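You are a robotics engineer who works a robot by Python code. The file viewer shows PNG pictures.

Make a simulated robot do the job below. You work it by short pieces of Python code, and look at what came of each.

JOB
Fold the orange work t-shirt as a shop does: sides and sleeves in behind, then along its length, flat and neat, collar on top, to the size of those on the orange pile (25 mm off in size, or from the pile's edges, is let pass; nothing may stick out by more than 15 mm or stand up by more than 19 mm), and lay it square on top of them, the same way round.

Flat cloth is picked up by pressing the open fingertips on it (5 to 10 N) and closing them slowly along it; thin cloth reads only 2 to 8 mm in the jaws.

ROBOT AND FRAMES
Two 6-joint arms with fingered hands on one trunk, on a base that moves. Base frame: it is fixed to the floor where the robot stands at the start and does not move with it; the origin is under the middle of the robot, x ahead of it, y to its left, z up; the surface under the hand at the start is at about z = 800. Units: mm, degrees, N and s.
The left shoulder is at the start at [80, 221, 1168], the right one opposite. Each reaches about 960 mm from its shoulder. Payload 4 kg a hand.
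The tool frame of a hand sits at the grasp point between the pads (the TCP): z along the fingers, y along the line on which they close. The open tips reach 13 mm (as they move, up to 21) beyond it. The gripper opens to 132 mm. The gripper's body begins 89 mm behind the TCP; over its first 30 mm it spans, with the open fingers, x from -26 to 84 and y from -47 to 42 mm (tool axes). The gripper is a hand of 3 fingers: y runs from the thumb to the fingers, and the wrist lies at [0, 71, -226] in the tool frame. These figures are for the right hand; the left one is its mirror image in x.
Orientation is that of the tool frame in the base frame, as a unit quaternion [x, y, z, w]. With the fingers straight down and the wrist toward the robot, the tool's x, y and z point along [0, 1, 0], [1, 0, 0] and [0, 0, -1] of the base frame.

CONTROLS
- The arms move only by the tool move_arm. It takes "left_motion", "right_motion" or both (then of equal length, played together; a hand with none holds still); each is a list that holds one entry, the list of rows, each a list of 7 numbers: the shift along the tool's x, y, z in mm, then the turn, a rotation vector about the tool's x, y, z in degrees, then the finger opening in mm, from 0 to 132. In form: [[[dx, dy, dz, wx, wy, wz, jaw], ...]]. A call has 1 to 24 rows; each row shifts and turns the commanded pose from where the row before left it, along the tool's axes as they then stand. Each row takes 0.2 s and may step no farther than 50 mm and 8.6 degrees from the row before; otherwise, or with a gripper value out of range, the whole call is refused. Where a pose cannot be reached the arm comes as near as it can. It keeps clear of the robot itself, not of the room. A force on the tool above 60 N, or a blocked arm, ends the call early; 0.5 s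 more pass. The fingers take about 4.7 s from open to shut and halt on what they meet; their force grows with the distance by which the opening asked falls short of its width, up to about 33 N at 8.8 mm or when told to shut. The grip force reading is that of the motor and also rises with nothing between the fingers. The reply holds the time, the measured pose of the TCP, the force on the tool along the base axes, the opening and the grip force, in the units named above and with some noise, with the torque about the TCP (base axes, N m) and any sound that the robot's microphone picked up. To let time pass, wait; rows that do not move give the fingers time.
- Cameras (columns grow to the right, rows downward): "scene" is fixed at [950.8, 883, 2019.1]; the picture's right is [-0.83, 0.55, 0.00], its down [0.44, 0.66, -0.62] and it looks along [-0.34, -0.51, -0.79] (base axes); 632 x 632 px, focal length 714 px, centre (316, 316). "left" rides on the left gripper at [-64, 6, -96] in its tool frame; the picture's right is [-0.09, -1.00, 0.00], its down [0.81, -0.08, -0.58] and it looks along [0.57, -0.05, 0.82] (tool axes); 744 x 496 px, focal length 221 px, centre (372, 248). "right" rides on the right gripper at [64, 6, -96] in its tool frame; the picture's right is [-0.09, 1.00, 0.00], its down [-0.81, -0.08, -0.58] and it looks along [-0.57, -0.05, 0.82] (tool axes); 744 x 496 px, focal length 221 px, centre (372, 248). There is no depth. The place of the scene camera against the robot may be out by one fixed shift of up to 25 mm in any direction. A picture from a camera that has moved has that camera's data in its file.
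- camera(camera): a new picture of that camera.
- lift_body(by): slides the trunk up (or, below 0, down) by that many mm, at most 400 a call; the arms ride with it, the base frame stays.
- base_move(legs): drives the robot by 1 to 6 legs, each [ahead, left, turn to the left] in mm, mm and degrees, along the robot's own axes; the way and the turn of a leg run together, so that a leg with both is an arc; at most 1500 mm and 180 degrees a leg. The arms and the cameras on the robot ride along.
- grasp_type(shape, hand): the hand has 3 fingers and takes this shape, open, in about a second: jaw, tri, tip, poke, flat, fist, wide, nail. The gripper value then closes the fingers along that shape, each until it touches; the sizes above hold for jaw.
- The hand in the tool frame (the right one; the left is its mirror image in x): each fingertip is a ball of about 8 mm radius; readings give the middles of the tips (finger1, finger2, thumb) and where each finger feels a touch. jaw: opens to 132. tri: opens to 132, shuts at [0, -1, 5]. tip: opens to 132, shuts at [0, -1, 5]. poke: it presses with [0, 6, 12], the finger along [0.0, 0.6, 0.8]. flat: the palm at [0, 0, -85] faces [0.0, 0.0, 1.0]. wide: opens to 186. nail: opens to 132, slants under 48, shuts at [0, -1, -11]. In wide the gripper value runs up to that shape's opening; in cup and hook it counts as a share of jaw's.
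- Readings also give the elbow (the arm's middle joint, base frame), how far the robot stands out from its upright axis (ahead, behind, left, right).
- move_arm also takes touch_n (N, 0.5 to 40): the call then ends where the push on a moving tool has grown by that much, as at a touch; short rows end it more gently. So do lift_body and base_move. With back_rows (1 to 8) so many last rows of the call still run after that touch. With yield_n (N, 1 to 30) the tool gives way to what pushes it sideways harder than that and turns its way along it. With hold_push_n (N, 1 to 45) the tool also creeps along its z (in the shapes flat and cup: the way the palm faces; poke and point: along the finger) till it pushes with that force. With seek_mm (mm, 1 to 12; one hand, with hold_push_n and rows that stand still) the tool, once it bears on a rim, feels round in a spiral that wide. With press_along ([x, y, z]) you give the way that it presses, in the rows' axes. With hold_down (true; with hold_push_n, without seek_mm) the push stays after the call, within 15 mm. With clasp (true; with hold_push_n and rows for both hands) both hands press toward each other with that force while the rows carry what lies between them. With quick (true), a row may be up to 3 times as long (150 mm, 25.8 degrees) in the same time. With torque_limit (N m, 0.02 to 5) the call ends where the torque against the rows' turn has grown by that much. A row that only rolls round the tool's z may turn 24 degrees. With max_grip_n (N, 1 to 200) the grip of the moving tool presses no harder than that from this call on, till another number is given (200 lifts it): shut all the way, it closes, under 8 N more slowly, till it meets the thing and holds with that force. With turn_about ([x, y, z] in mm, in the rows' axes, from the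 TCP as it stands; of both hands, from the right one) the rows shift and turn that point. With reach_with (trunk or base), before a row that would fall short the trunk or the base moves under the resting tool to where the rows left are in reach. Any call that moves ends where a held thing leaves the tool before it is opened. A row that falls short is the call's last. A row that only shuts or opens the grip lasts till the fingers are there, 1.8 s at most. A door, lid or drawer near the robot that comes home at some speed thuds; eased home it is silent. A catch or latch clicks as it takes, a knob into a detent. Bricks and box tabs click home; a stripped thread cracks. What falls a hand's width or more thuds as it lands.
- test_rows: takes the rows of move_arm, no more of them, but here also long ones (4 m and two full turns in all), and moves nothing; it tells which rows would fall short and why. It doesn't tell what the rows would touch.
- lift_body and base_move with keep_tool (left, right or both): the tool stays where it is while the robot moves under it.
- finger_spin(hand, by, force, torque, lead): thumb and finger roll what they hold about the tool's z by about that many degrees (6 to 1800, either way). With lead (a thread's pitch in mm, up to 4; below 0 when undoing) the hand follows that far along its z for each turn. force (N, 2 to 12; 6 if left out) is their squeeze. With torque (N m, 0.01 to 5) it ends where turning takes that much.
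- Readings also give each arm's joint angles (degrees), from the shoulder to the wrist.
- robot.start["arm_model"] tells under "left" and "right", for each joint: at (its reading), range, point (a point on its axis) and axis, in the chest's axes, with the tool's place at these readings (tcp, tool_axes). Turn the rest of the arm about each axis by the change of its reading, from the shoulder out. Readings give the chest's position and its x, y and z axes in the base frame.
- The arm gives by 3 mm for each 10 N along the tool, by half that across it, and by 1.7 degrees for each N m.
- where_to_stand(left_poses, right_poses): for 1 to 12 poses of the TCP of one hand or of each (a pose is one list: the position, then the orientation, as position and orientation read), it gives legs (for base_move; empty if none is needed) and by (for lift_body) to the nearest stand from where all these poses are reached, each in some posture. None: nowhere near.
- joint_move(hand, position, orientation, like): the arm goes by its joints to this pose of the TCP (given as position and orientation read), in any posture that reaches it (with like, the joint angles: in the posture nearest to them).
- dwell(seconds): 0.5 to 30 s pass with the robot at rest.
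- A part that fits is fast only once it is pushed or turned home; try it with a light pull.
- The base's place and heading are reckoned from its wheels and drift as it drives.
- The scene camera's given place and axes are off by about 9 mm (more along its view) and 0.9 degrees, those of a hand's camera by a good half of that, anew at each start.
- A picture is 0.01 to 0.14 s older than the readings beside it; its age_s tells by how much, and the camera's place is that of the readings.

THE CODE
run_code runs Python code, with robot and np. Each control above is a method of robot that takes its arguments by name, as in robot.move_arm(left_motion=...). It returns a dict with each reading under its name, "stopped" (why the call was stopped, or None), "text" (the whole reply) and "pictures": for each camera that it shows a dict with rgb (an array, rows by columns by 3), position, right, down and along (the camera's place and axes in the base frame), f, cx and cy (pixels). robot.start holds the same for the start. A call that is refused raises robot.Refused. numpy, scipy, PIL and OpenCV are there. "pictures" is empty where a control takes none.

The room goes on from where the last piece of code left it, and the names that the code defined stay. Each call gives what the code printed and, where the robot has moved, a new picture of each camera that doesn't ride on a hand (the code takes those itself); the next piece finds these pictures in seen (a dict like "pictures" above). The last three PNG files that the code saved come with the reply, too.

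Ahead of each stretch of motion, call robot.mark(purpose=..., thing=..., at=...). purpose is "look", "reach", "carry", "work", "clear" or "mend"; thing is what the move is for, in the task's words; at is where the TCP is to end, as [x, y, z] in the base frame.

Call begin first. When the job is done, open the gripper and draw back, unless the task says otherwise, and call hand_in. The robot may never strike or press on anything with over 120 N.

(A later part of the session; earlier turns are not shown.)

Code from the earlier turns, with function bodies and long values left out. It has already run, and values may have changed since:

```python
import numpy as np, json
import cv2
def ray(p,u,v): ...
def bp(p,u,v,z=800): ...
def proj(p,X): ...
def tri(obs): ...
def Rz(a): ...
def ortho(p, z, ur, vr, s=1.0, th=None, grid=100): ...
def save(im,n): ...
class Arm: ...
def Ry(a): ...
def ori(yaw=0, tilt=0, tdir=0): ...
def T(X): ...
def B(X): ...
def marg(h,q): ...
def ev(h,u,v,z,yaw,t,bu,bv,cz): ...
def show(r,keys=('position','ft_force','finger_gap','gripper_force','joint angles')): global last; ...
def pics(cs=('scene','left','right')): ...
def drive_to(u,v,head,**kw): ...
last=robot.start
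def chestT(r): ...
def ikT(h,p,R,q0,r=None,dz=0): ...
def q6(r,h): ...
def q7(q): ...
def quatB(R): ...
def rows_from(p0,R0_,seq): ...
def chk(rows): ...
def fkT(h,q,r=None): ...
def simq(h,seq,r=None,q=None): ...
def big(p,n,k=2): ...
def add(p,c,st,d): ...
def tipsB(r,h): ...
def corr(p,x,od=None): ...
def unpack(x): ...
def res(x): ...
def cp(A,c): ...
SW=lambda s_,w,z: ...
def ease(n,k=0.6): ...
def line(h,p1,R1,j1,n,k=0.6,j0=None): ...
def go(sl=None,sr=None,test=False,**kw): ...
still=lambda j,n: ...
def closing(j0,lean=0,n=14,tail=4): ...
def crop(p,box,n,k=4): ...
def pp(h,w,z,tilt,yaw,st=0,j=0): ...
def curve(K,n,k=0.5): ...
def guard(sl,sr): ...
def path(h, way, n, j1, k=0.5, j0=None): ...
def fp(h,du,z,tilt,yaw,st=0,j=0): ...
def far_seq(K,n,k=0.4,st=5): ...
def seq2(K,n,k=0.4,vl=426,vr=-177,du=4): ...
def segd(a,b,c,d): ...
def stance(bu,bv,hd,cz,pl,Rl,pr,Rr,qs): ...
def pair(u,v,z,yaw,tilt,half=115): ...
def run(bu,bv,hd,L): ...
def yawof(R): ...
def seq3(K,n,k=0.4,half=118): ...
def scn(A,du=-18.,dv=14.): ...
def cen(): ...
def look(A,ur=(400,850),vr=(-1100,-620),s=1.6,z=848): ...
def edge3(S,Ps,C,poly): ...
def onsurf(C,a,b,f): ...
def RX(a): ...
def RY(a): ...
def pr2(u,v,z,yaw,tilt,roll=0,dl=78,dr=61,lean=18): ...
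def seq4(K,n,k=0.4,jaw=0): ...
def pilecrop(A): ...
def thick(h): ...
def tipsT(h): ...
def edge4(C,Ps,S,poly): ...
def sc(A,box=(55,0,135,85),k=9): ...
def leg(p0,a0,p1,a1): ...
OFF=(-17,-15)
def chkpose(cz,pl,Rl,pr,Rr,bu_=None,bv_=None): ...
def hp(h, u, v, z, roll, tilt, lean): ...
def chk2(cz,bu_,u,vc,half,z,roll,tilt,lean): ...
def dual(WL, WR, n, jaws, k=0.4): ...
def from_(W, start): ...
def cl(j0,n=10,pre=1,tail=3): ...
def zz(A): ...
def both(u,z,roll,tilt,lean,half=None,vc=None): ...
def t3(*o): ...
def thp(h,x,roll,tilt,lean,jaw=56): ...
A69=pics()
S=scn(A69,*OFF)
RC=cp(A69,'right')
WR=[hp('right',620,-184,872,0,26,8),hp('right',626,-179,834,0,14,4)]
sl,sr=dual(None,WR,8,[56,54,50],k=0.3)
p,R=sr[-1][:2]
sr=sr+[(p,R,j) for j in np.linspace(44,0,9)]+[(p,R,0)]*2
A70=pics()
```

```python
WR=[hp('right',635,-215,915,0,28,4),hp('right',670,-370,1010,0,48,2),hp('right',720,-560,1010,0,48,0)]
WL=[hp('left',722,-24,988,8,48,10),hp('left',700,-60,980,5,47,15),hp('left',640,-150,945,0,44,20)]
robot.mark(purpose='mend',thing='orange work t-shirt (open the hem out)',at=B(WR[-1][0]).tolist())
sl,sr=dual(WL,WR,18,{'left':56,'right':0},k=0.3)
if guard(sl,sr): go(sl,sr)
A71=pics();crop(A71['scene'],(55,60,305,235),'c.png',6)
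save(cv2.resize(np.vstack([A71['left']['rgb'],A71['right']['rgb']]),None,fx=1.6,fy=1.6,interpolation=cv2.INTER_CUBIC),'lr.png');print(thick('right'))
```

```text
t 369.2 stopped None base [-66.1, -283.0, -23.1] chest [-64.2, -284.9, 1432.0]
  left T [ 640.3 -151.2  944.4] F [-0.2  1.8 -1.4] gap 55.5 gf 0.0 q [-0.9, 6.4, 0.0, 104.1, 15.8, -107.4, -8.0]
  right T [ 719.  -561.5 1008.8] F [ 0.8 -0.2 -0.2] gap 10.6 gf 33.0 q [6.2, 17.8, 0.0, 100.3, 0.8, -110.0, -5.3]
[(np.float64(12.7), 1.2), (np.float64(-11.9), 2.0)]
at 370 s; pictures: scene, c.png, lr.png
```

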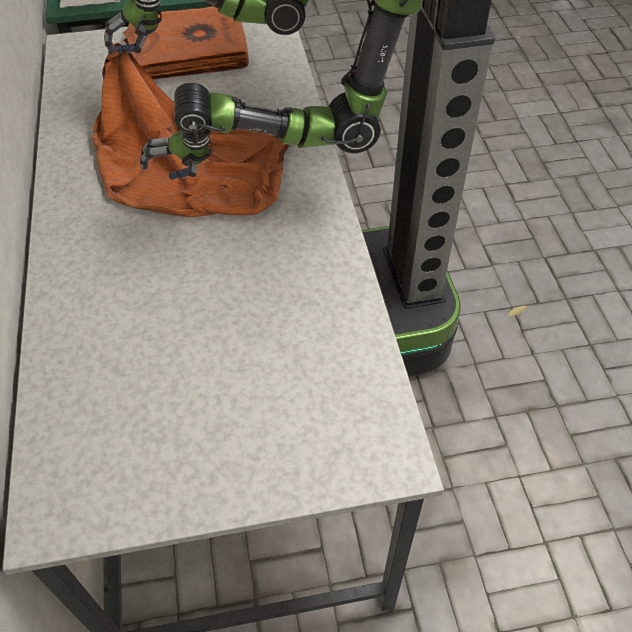

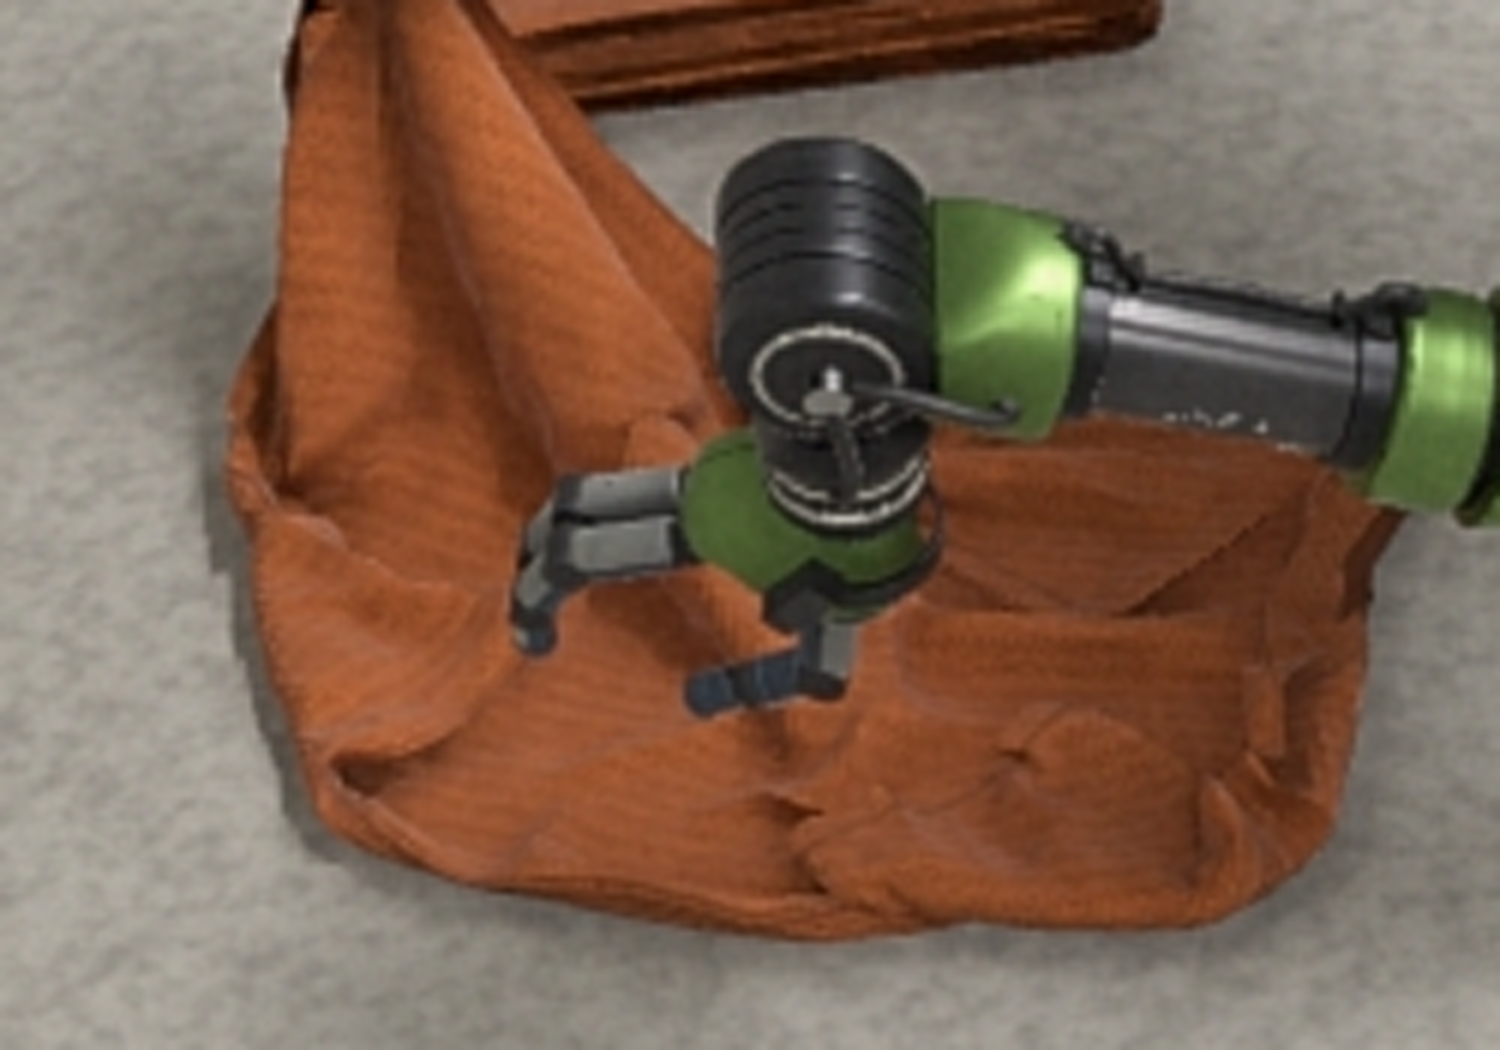

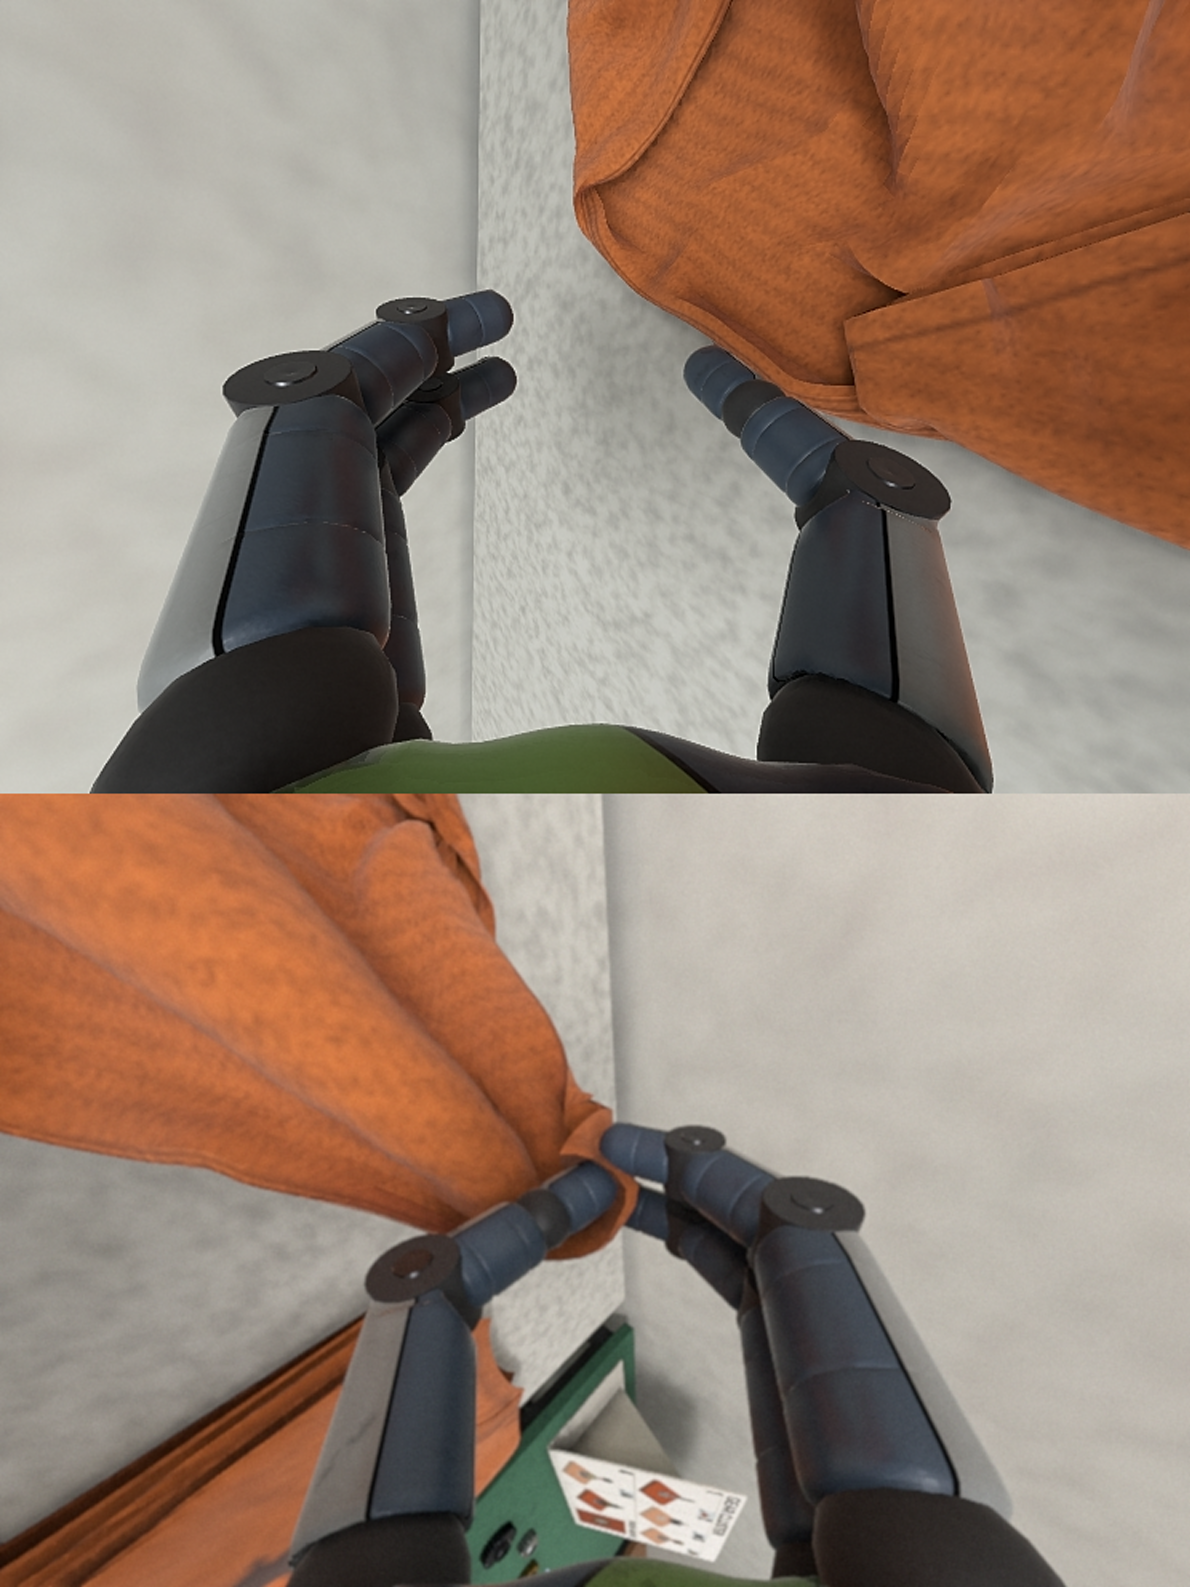

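```python
S=scn(A71,*OFF);L=cp(A71,'left');RC=cp(A71,'right')
crop(A71['scene'],(85,120,165,210),'c.png',14)
for z in(812,825,840,855):
    print(z,[T(bp(S,55+x/6,60+y/6,z)).round(0)[:2] for x,y in[(492,595),(410,580),(280,510),(490,690),(440,745),(340,760)]],[T(bp(L,x/1.6,y/1.6,z)).round(0)[:2] for x,y in[(730,0),(680,100),(630,168),(582,190)]])
```

```text
812 [array([ 707., -364.]), array([ 742., -381.]), array([ 797., -441.]), array([ 710., -302.]), array([ 732., -271.]), array([ 773., -269.])] [array([ 688., -335.]), array([ 712., -294.]), array([ 746., -263.]), array([ 792., -254.])]
825 [array([ 705., -348.]), array([ 739., -365.]), array([ 794., -424.]), array([ 708., -286.]), array([ 730., -255.]), array([ 771., -254.])] [array([ 680., -325.]), array([ 703., -287.]), array([ 735., -257.]), array([ 779., -249.])]
840 [array([ 702., -329.]), array([ 736., -346.]), array([ 791., -404.]), array([ 705., -268.]), array([ 727., -237.]), array([ 767., -236.])] [array([ 672., -313.]), array([ 693., -278.]), array([ 723., -251.]), array([ 764., -243.])]
855 [array([ 700., -310.]), array([ 734., -327.]), array([ 787., -384.]), array([ 703., -250.]), array([ 724., -220.]), array([ 764., -218.])] [array([ 664., -302.]), array([ 683., -270.]), array([ 711., -244.]), array([ 748., -238.])]
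at 370 s; pictures: c.png
```

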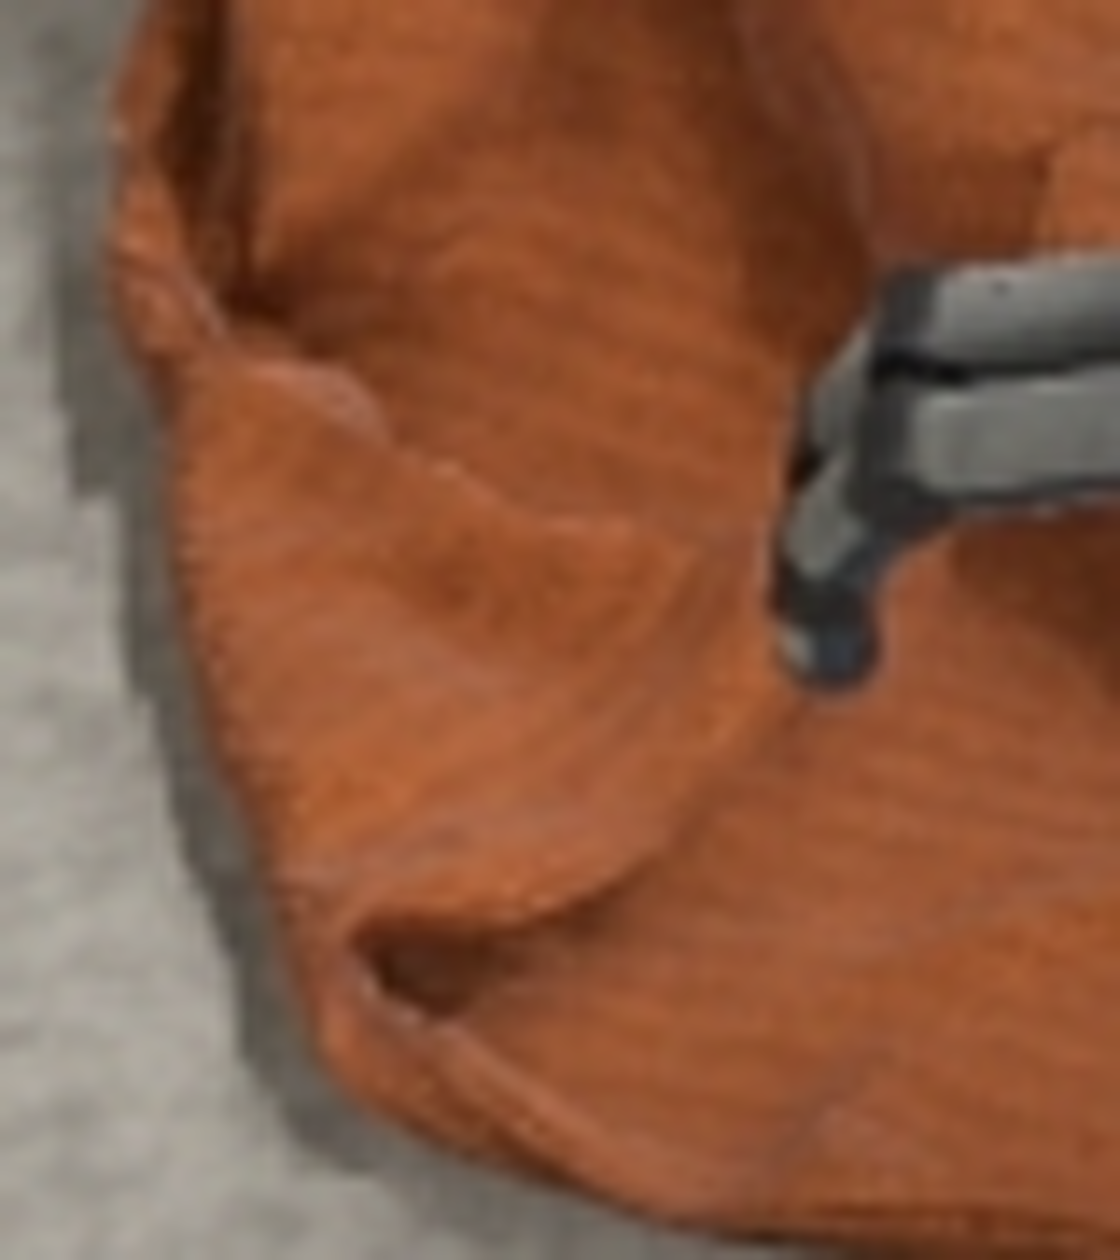

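```python
WL=[hp('left',672,-305,895,0,30,16)]
robot.mark(purpose='mend',thing='orange work t-shirt (take the hem by its left corner)',at=B(WL[-1][0]).tolist())
sl,sr=dual(WL,None,8,56,k=0.4)
if guard(sl,sr): go(sl,sr)
A72=pics();crop(A72['scene'],(55,60,305,235),'c.png',6);crop(A72['left'],(200,0,560,320),'l.png',4);big(A72['right'],'r.png',2)
```

```text
t 372.2 stopped None base [-66.1, -283.0, -23.1] chest [-64.0, -285.8, 1432.0]
  left T [ 673.1 -305.4  895.7] F [-0.5  2.2 -0.3] gap 55.5 gf 0.0 q [-19.5, 22.7, 0.0, 76.8, 15.5, -105.1, 13.3]
  right T [ 719.3 -561.7 1008.8] F [ 0.9 -0.1 -0.1] gap 10.6 gf 33.0 q [6.2, 17.8, 0.0, 100.3, 0.8, -110.0, -5.3]
at 372 s; pictures: scene, c.png, l.png, r.png
```

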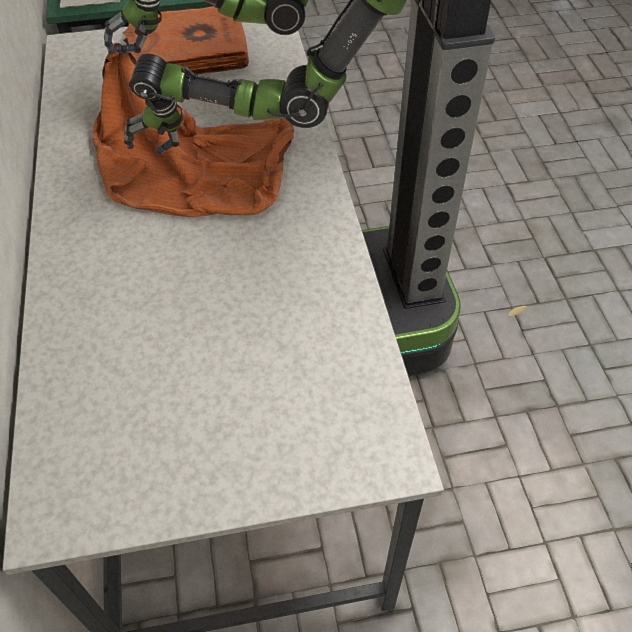

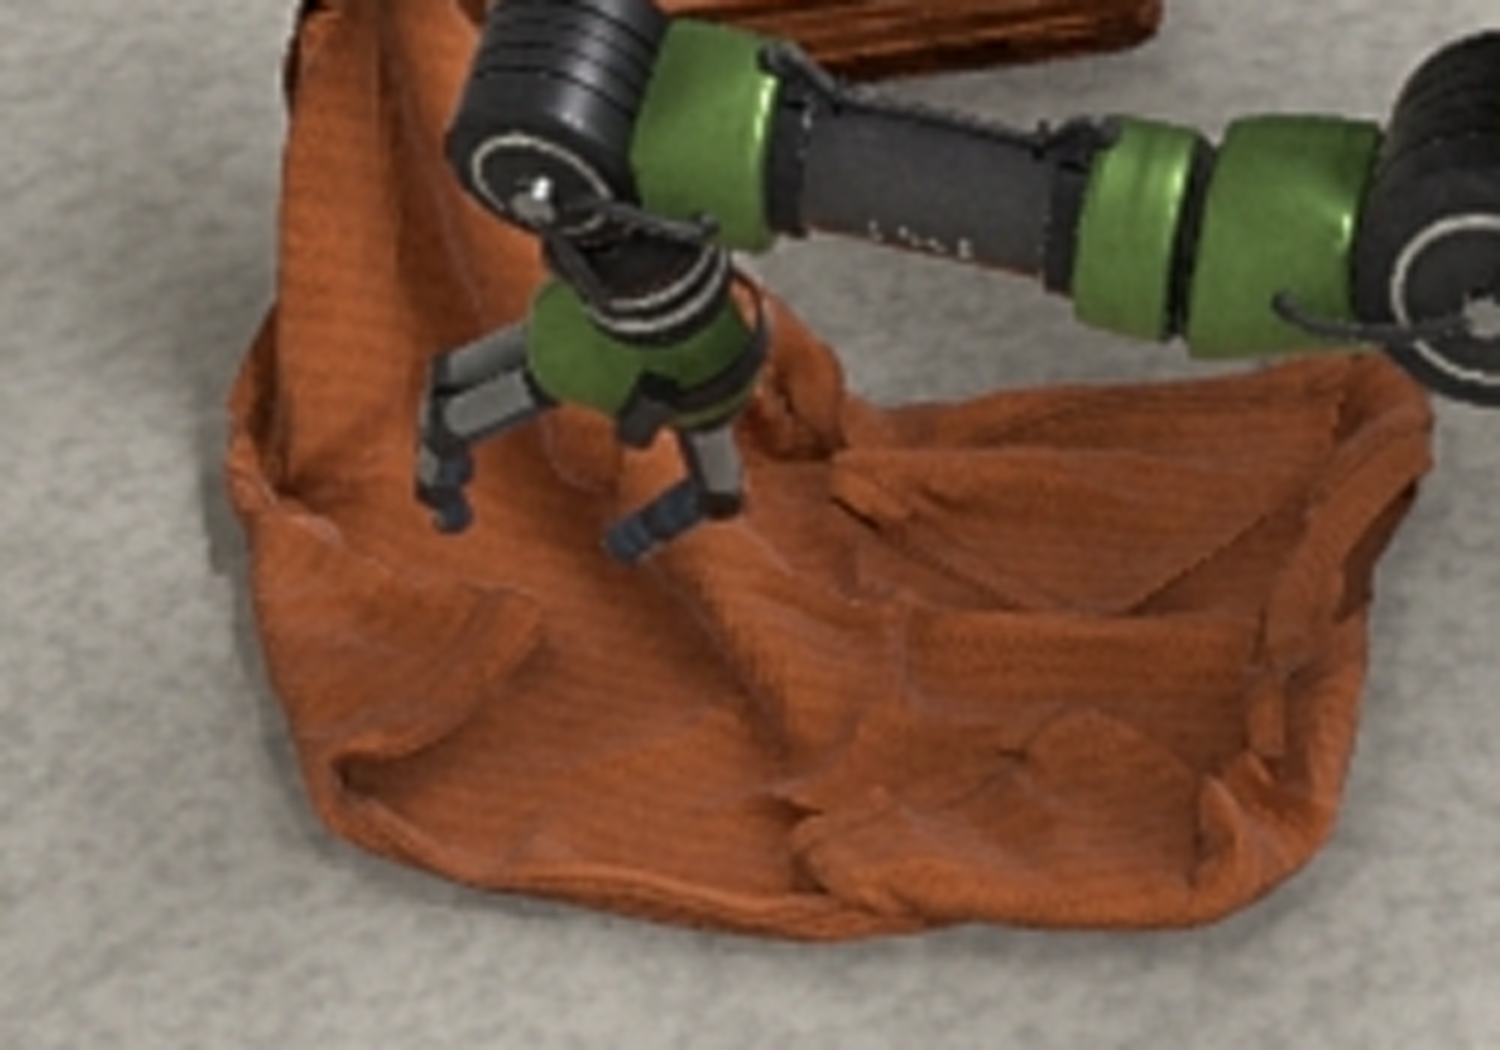

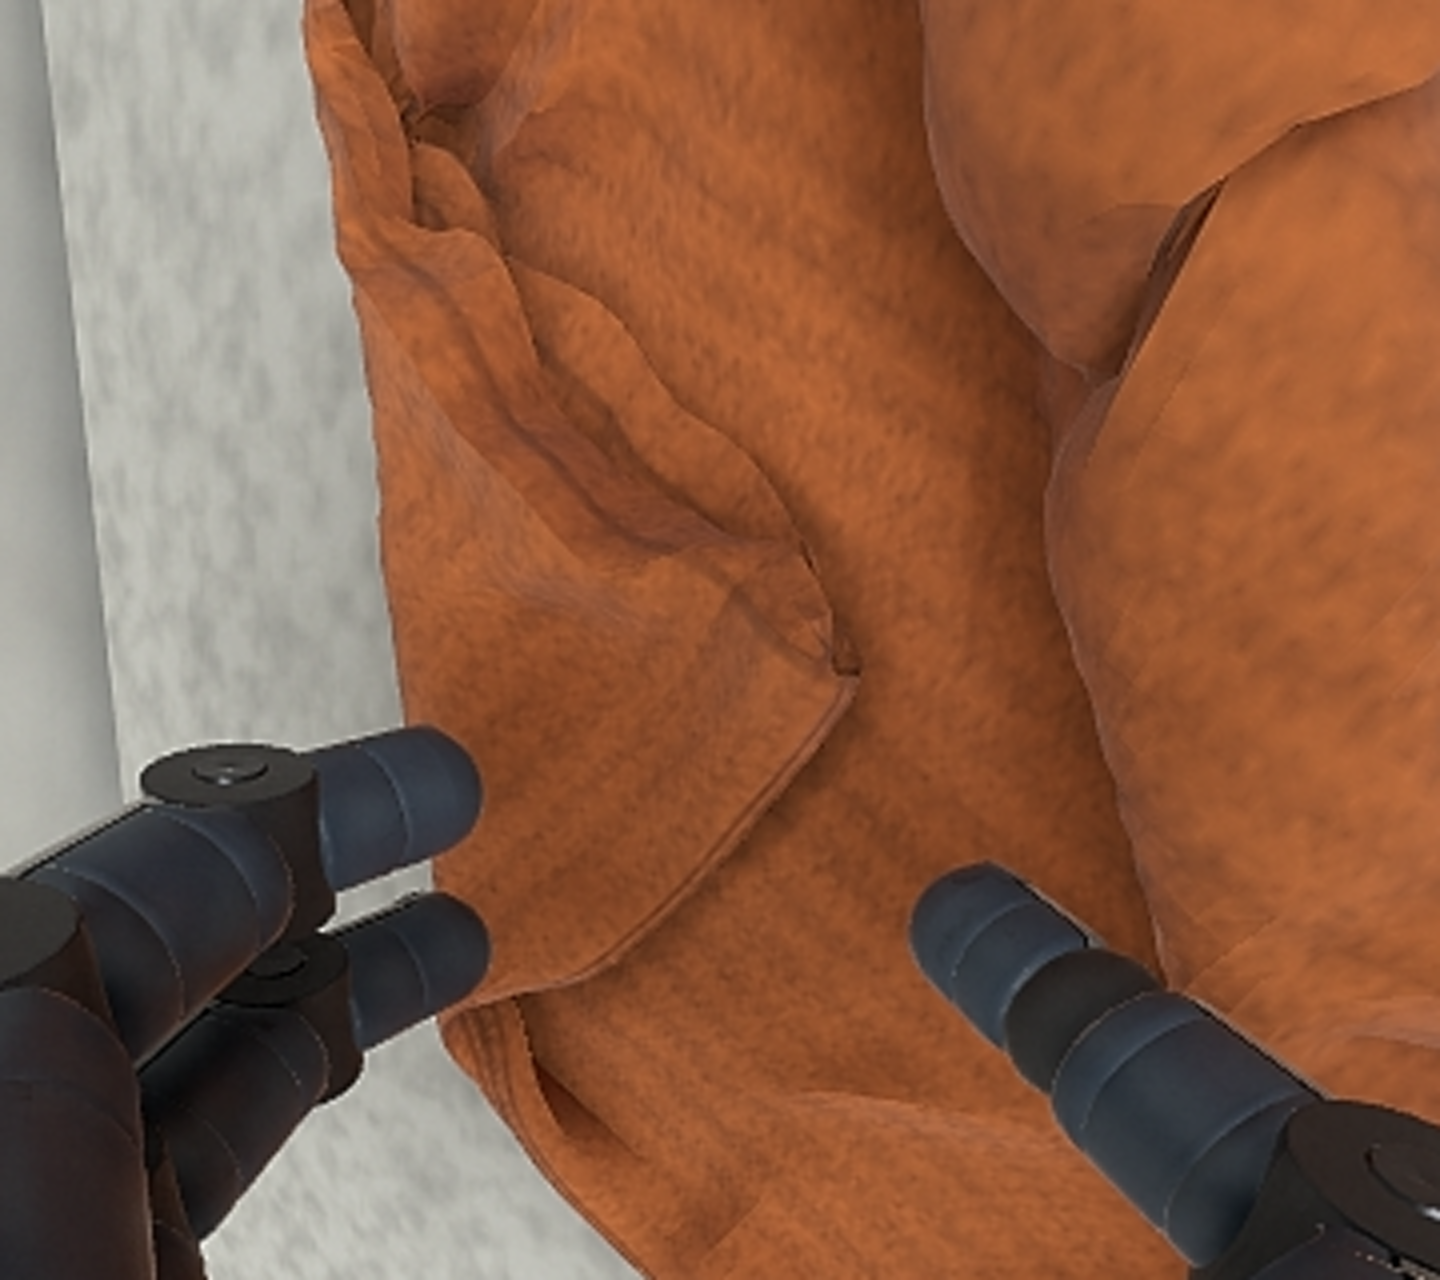

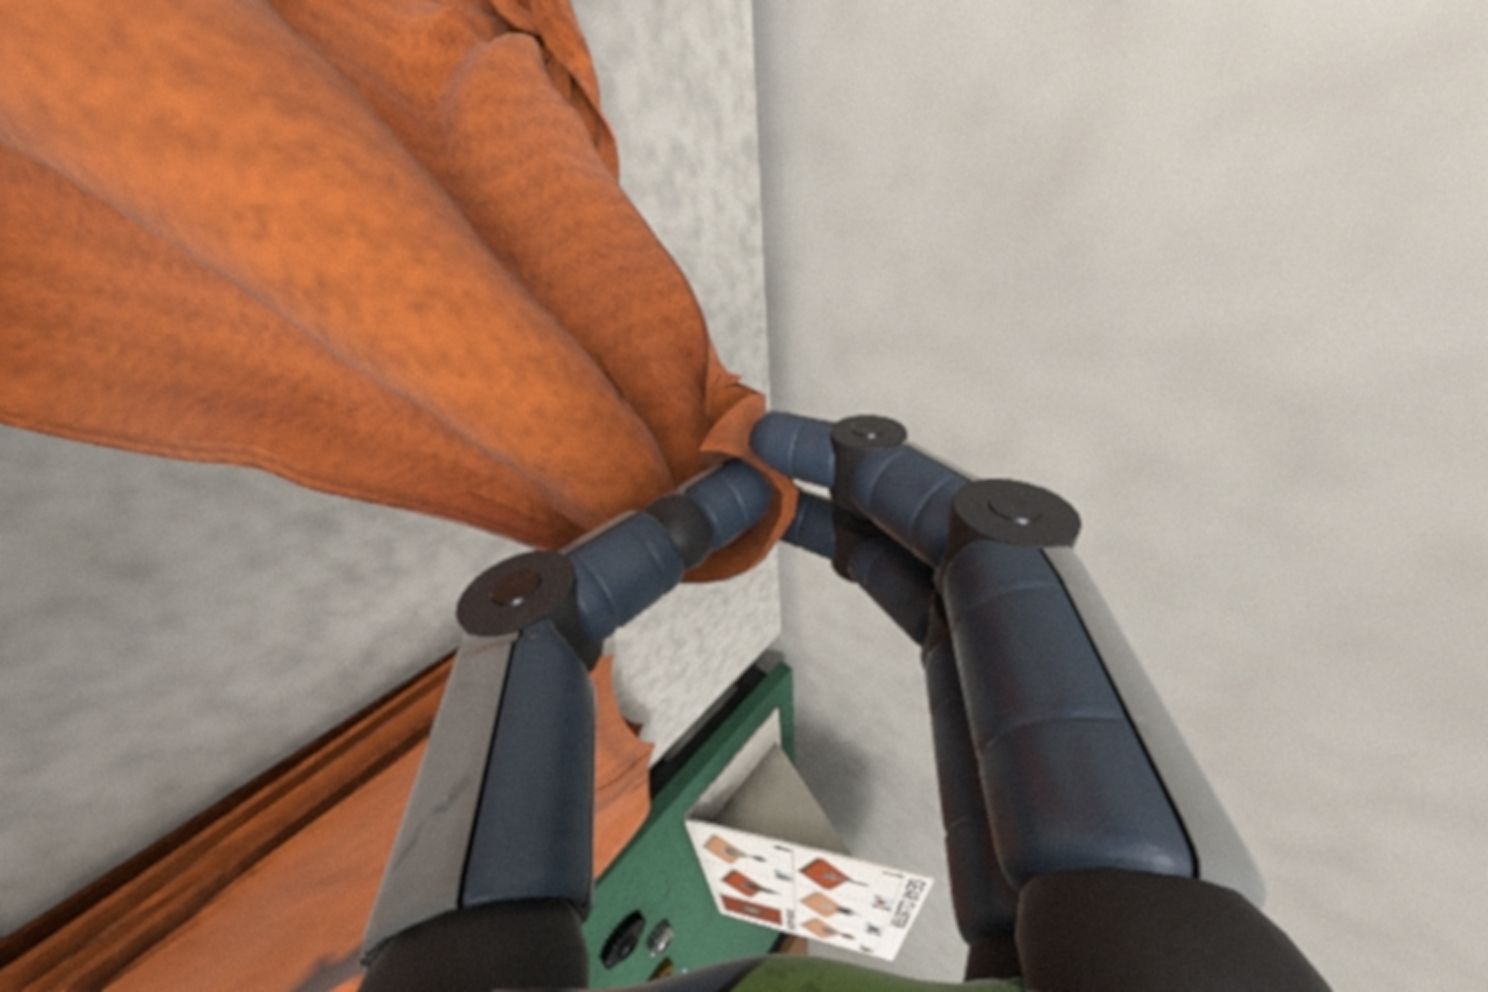

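```python
S=scn(A72,*OFF);L=cp(A72,'left');L1=cp(A71,'left')
crop(A72['scene'],(100,135,165,195),'c.png',20)
print(t3((S,55+546/6,60+620/6),(L,200+858/4,677/4)))
print(t3((S,55+502/6,60+592/6),(L,200+735/4,590/4)))
poly=np.array([(x/1.6,y/1.6) for x,y in[(745,-30),(730,0),(705,50),(680,100),(655,140),(630,168),(600,183),(582,190)]])
for o in edge4(L,[(200+x/4,y/4) for x,y in[(858,680),(820,745),(770,800),(700,880),(600,968),(520,993)]],L1,poly): print(o)
poly=np.array([(55+x/6,60+y/6) for x,y in[(548,618),(525,655),(490,695),(455,735),(410,752),(345,760)]])
for o in edge4(L,[(200+x/4,y/4) for x,y in[(858,680),(820,745),(770,800),(700,880),(600,968),(520,993)]],S,poly): print(o)
for z in(812,822,832): print(z,[T(bp(L,200+x/4,y/4,z)).round(0)[:2] for x,y in[(858,677),(735,590),(805,540),(650,555),(580,570),(690,410),(500,700)]])
```

```text
(array([ 684.3, -335.8,  817.9]), [array([-0.2, -0.1]), array([0.9, 0.2])])
(array([ 703.8, -348.1,  828.5]), [array([-1.5, -0.7]), array([5.2, 2.1])])
(array([ 687., -335.,  812.]), np.float64(0.0))
(array([ 692., -322.,  815.]), np.float64(0.1))
(array([ 703., -309.,  812.]), np.float64(0.1))
(array([ 720., -288.,  810.]), np.float64(0.0))
(array([ 743., -262.,  815.]), np.float64(0.1))
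(array([ 761., -253.,  823.]), np.float64(0.1))
(array([ 686., -335.,  814.]), np.float64(0.0))
(array([ 692., -322.,  814.]), np.float64(0.0))
(array([ 703., -309.,  811.]), np.float64(0.0))
(array([ 720., -288.,  809.]), np.float64(0.0))
(array([ 741., -263.,  818.]), np.float64(0.0))
(array([ 760., -253.,  825.]), np.float64(0.0))
812 [array([ 687., -336.]), array([ 717., -351.]), array([ 702., -361.]), array([ 738., -358.]), array([ 757., -354.]), array([ 731., -385.]), array([ 780., -324.])]
822 [array([ 684., -336.]), array([ 712., -350.]), array([ 698., -359.]), array([ 732., -356.]), array([ 750., -353.]), array([ 725., -382.]), array([ 771., -324.])]
832 [array([ 680., -335.]), array([ 707., -349.]), array([ 694., -358.]), array([ 726., -355.]), array([ 742., -352.]), array([ 720., -379.]), array([ 763., -324.])]
at 372 s; pictures: c.png
```

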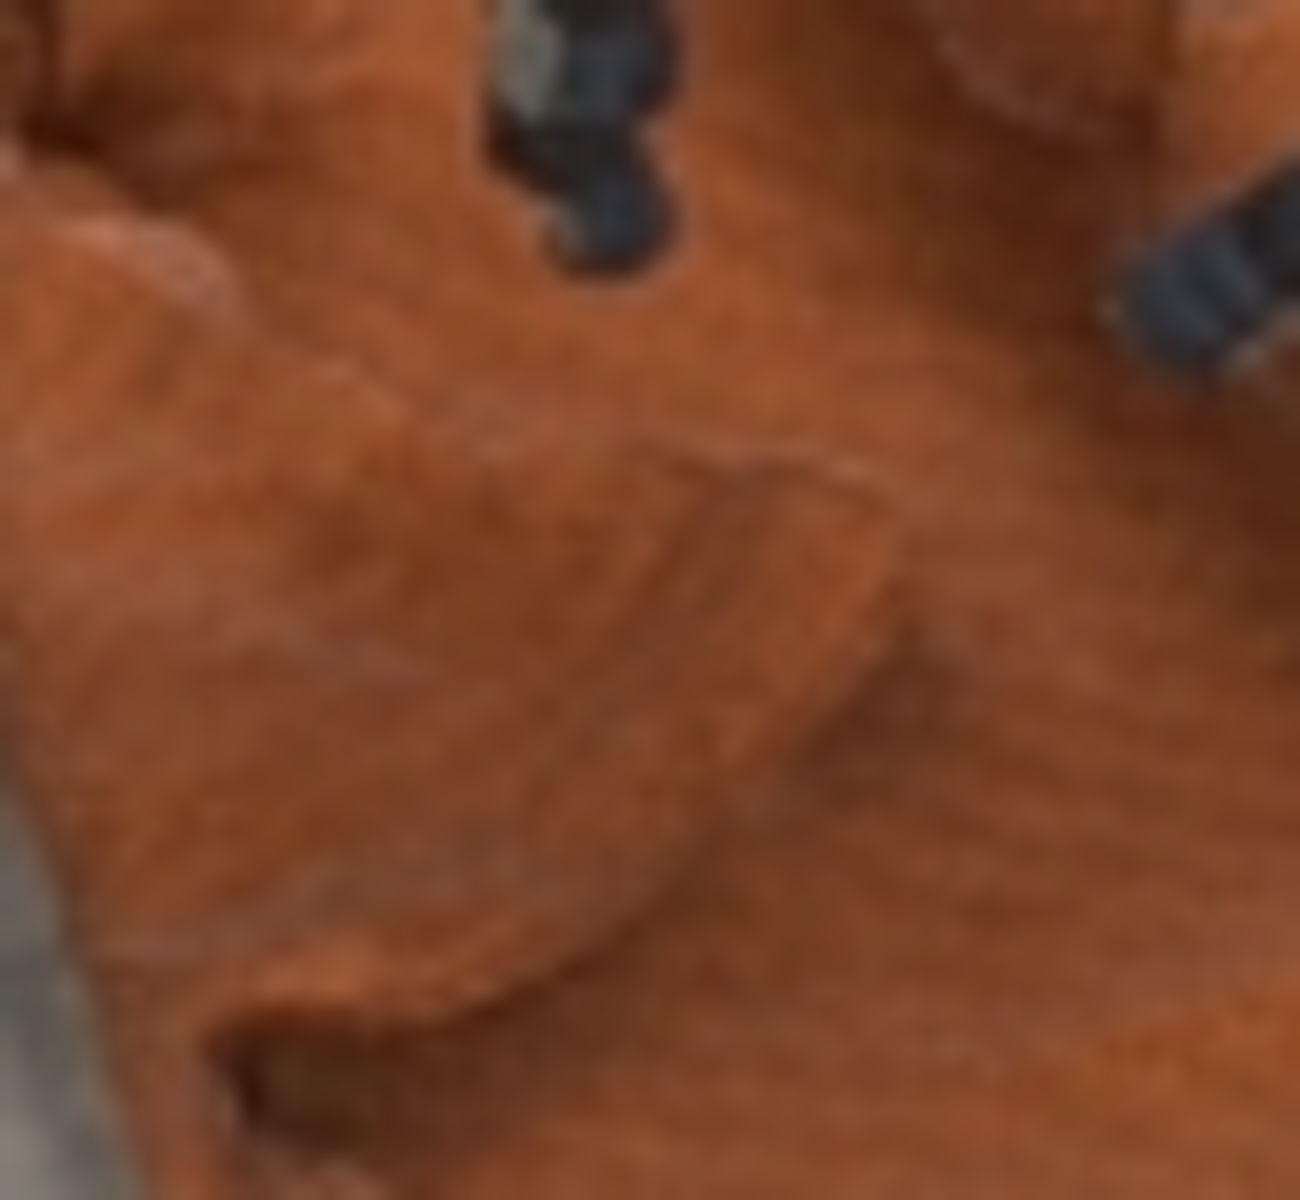

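```python
WL=[hp('left',700,-328,858,-26,17,4),hp('left',708,-337,826,-36,11,0)]
robot.mark(purpose='mend',thing='orange work t-shirt (take the hem by its left corner)',at=B(WL[-1][0]).tolist())
sl,sr=dual(WL,None,9,[56,52,50],k=0.3)
p,R=sl[-1][:2]
sl=sl+[(p+[0,0,-2*min(1,i/5)],R,j) for i,j in enumerate(np.linspace(45,0,10))]+[(p+[0,0,-2],R,0)]*2
if guard(sl,sr): go(sl,sr)
A73=pics();crop(A73['left'],(200,0,560,320),'l.png',4)
print(tipsT('left'),thick('left'))
```

```text
left hand would fall short: row 7, 8, 9 (row 7: the arm is stretched; short by 5.0 mm and 2.0 degrees; the last pose is in reach with the trunk moved by -100.0 mm; with reach_with the robot looks for a place from which the rows are in reach)
left fingertips at the last pose, as now bent (base frame): [[528.0, -623.0, 823.0], [548.0, -611.0, 826.0], [502.0, -554.0, 814.0]]
[array([ 704.8, -318.2,  911.8]), array([ 707.7, -295.8,  906.7]), array([ 643.3, -306. ,  873.4])] [(np.float64(-11.5), 57.6), (np.float64(11.6), 57.3)]
at 372 s; pictures: scene, l.png
```

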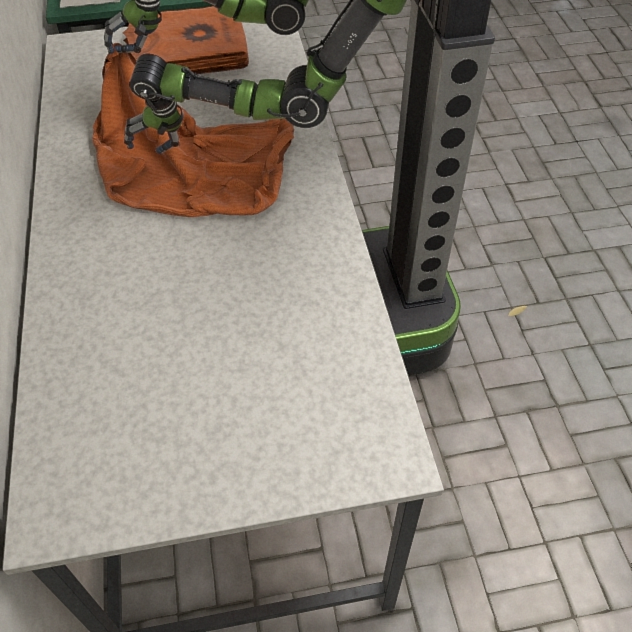

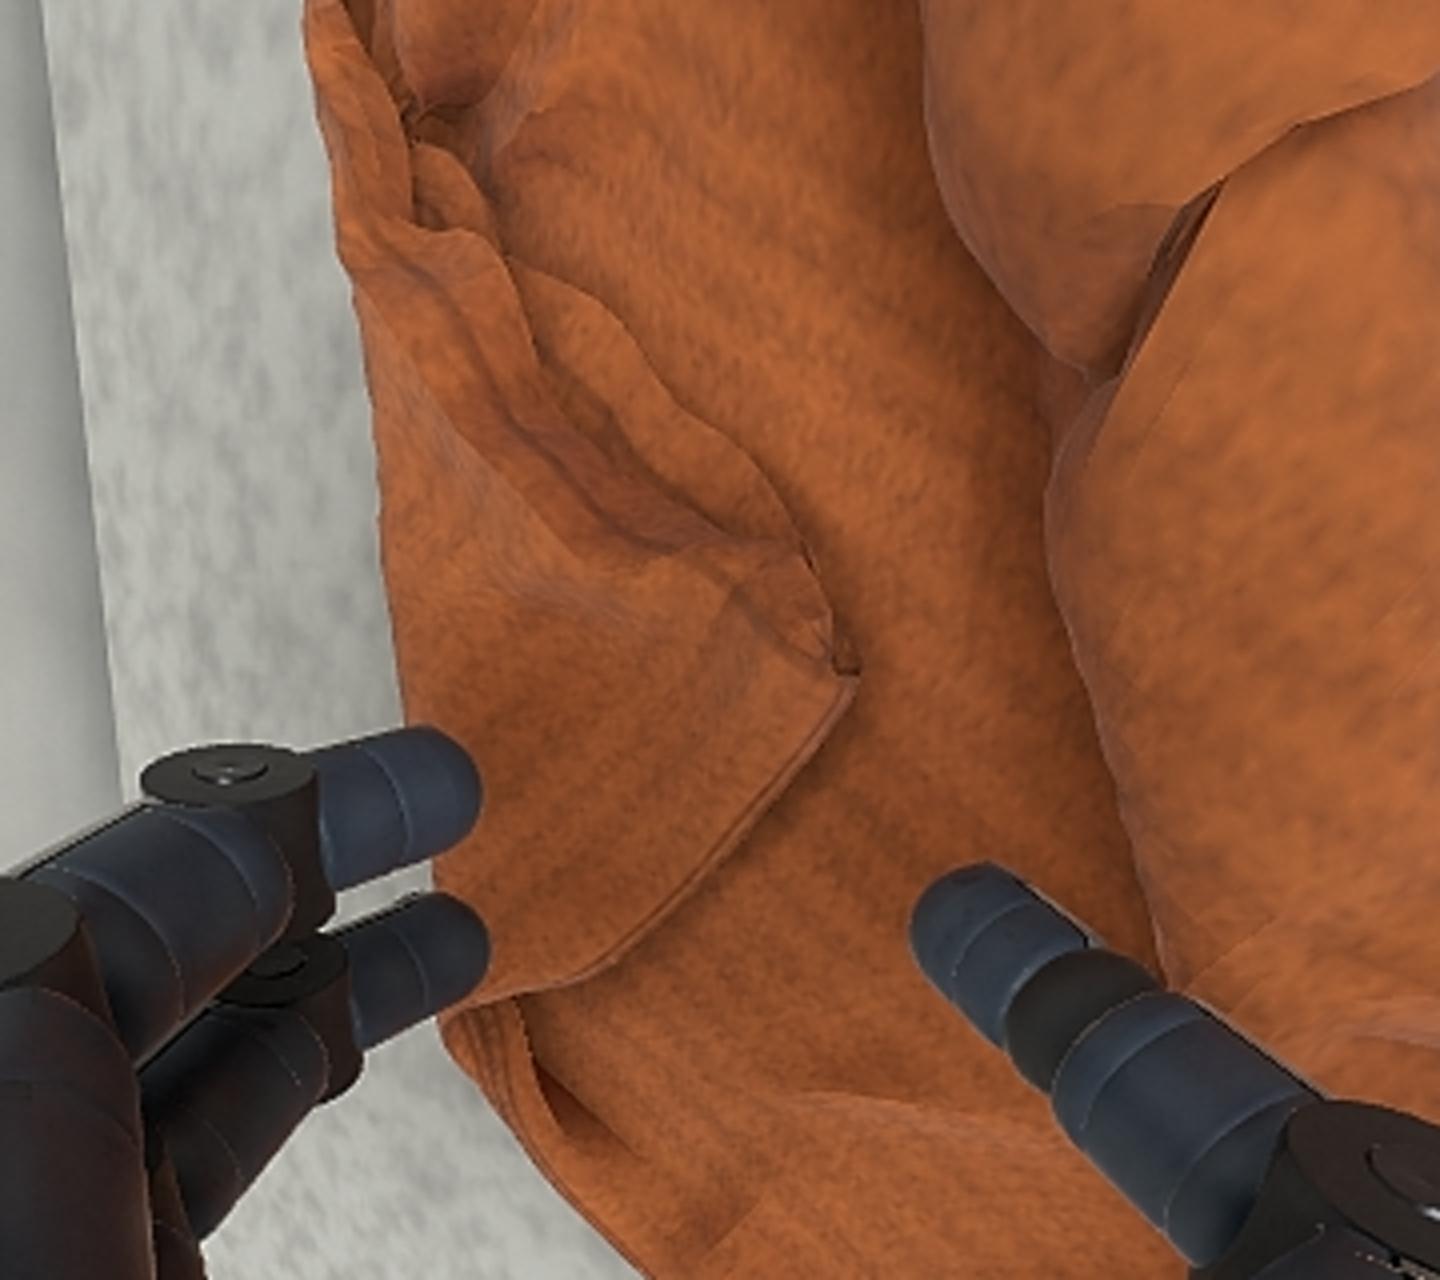

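```python
for tl,ln in[(14,2),(15,3),(16,3),(17,4)]:
    _,R=hp('left',0,0,0,-36,tl,ln);sy=R[2,1]
    zf=lambda j:818+4.2+(j/2+8)*sy
    WL=[hp('left',700,-328,860,-26,20,6),hp('left',708,-337,zf(50),-36,tl,ln)]
    sl,sr=dual(WL,None,9,[56,52,50],k=0.3)
    sl=sl+[(np.array([708,-337,zf(j)]),R,j) for j in np.linspace(45,0,10)]+[(np.array([708,-337,zf(0)]),R,0)]*2
    if guard(sl,sr):
        print(tl,ln,zf(50),zf(0));go(sl,sr);break
A73=pics();crop(A73['left'],(200,0,560,320),'l.png',4)
print(tipsT('left'),thick('left'))
```

```text
left hand would fall short: row 8, 9 (row 8: the arm is stretched; short by 9.0 mm and 3.0 degrees; the last pose is in reach with the trunk moved by -100.0 mm; with reach_with the robot looks for a place from which the rows are in reach)
left fingertips at the last pose, as now bent (base frame): [[527.0, -624.0, 825.0], [548.0, -611.0, 828.0], [503.0, -555.0, 812.0]]
left hand would fall short: row 8, 9 (row 8: the arm is stretched; short by 6.0 mm and 2.0 degrees; the last pose is in reach with the trunk moved by -100.0 mm; with reach_with the robot looks for a place from which the rows are in reach)
left fingertips at the last pose, as now bent (base frame): [[527.0, -624.0, 826.0], [548.0, -612.0, 829.0], [503.0, -556.0, 811.0]]
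left hand would fall short: row 8, 9 (row 8: the arm is stretched; short by 5.0 mm and 1.0 degrees; the last pose is in reach with the trunk moved by -50.0 mm; with reach_with the robot looks for a place from which the rows are in reach)
left fingertips at the last pose, as now bent (base frame): [[527.0, -623.0, 826.0], [548.0, -611.0, 829.0], [503.0, -555.0, 810.0]]
left hand would fall short: row 9 (row 9: the arm is stretched; short by 13.0 mm and 3.0 degrees; the last pose is in reach with the trunk moved by -50.0 mm; with reach_with the robot looks for a place from which the rows are in reach)
left fingertips at the last pose, as now bent (base frame): [[527.0, -623.0, 827.0], [548.0, -611.0, 830.0], [504.0, -556.0, 809.0]]
[array([ 704.8, -318.2,  911.8]), array([ 707.7, -295.8,  906.7]), array([ 643.3, -306. ,  873.4])] [(np.float64(-11.5), 57.6), (np.float64(11.6), 57.3)]
at 372 s; pictures: scene, l.png
```

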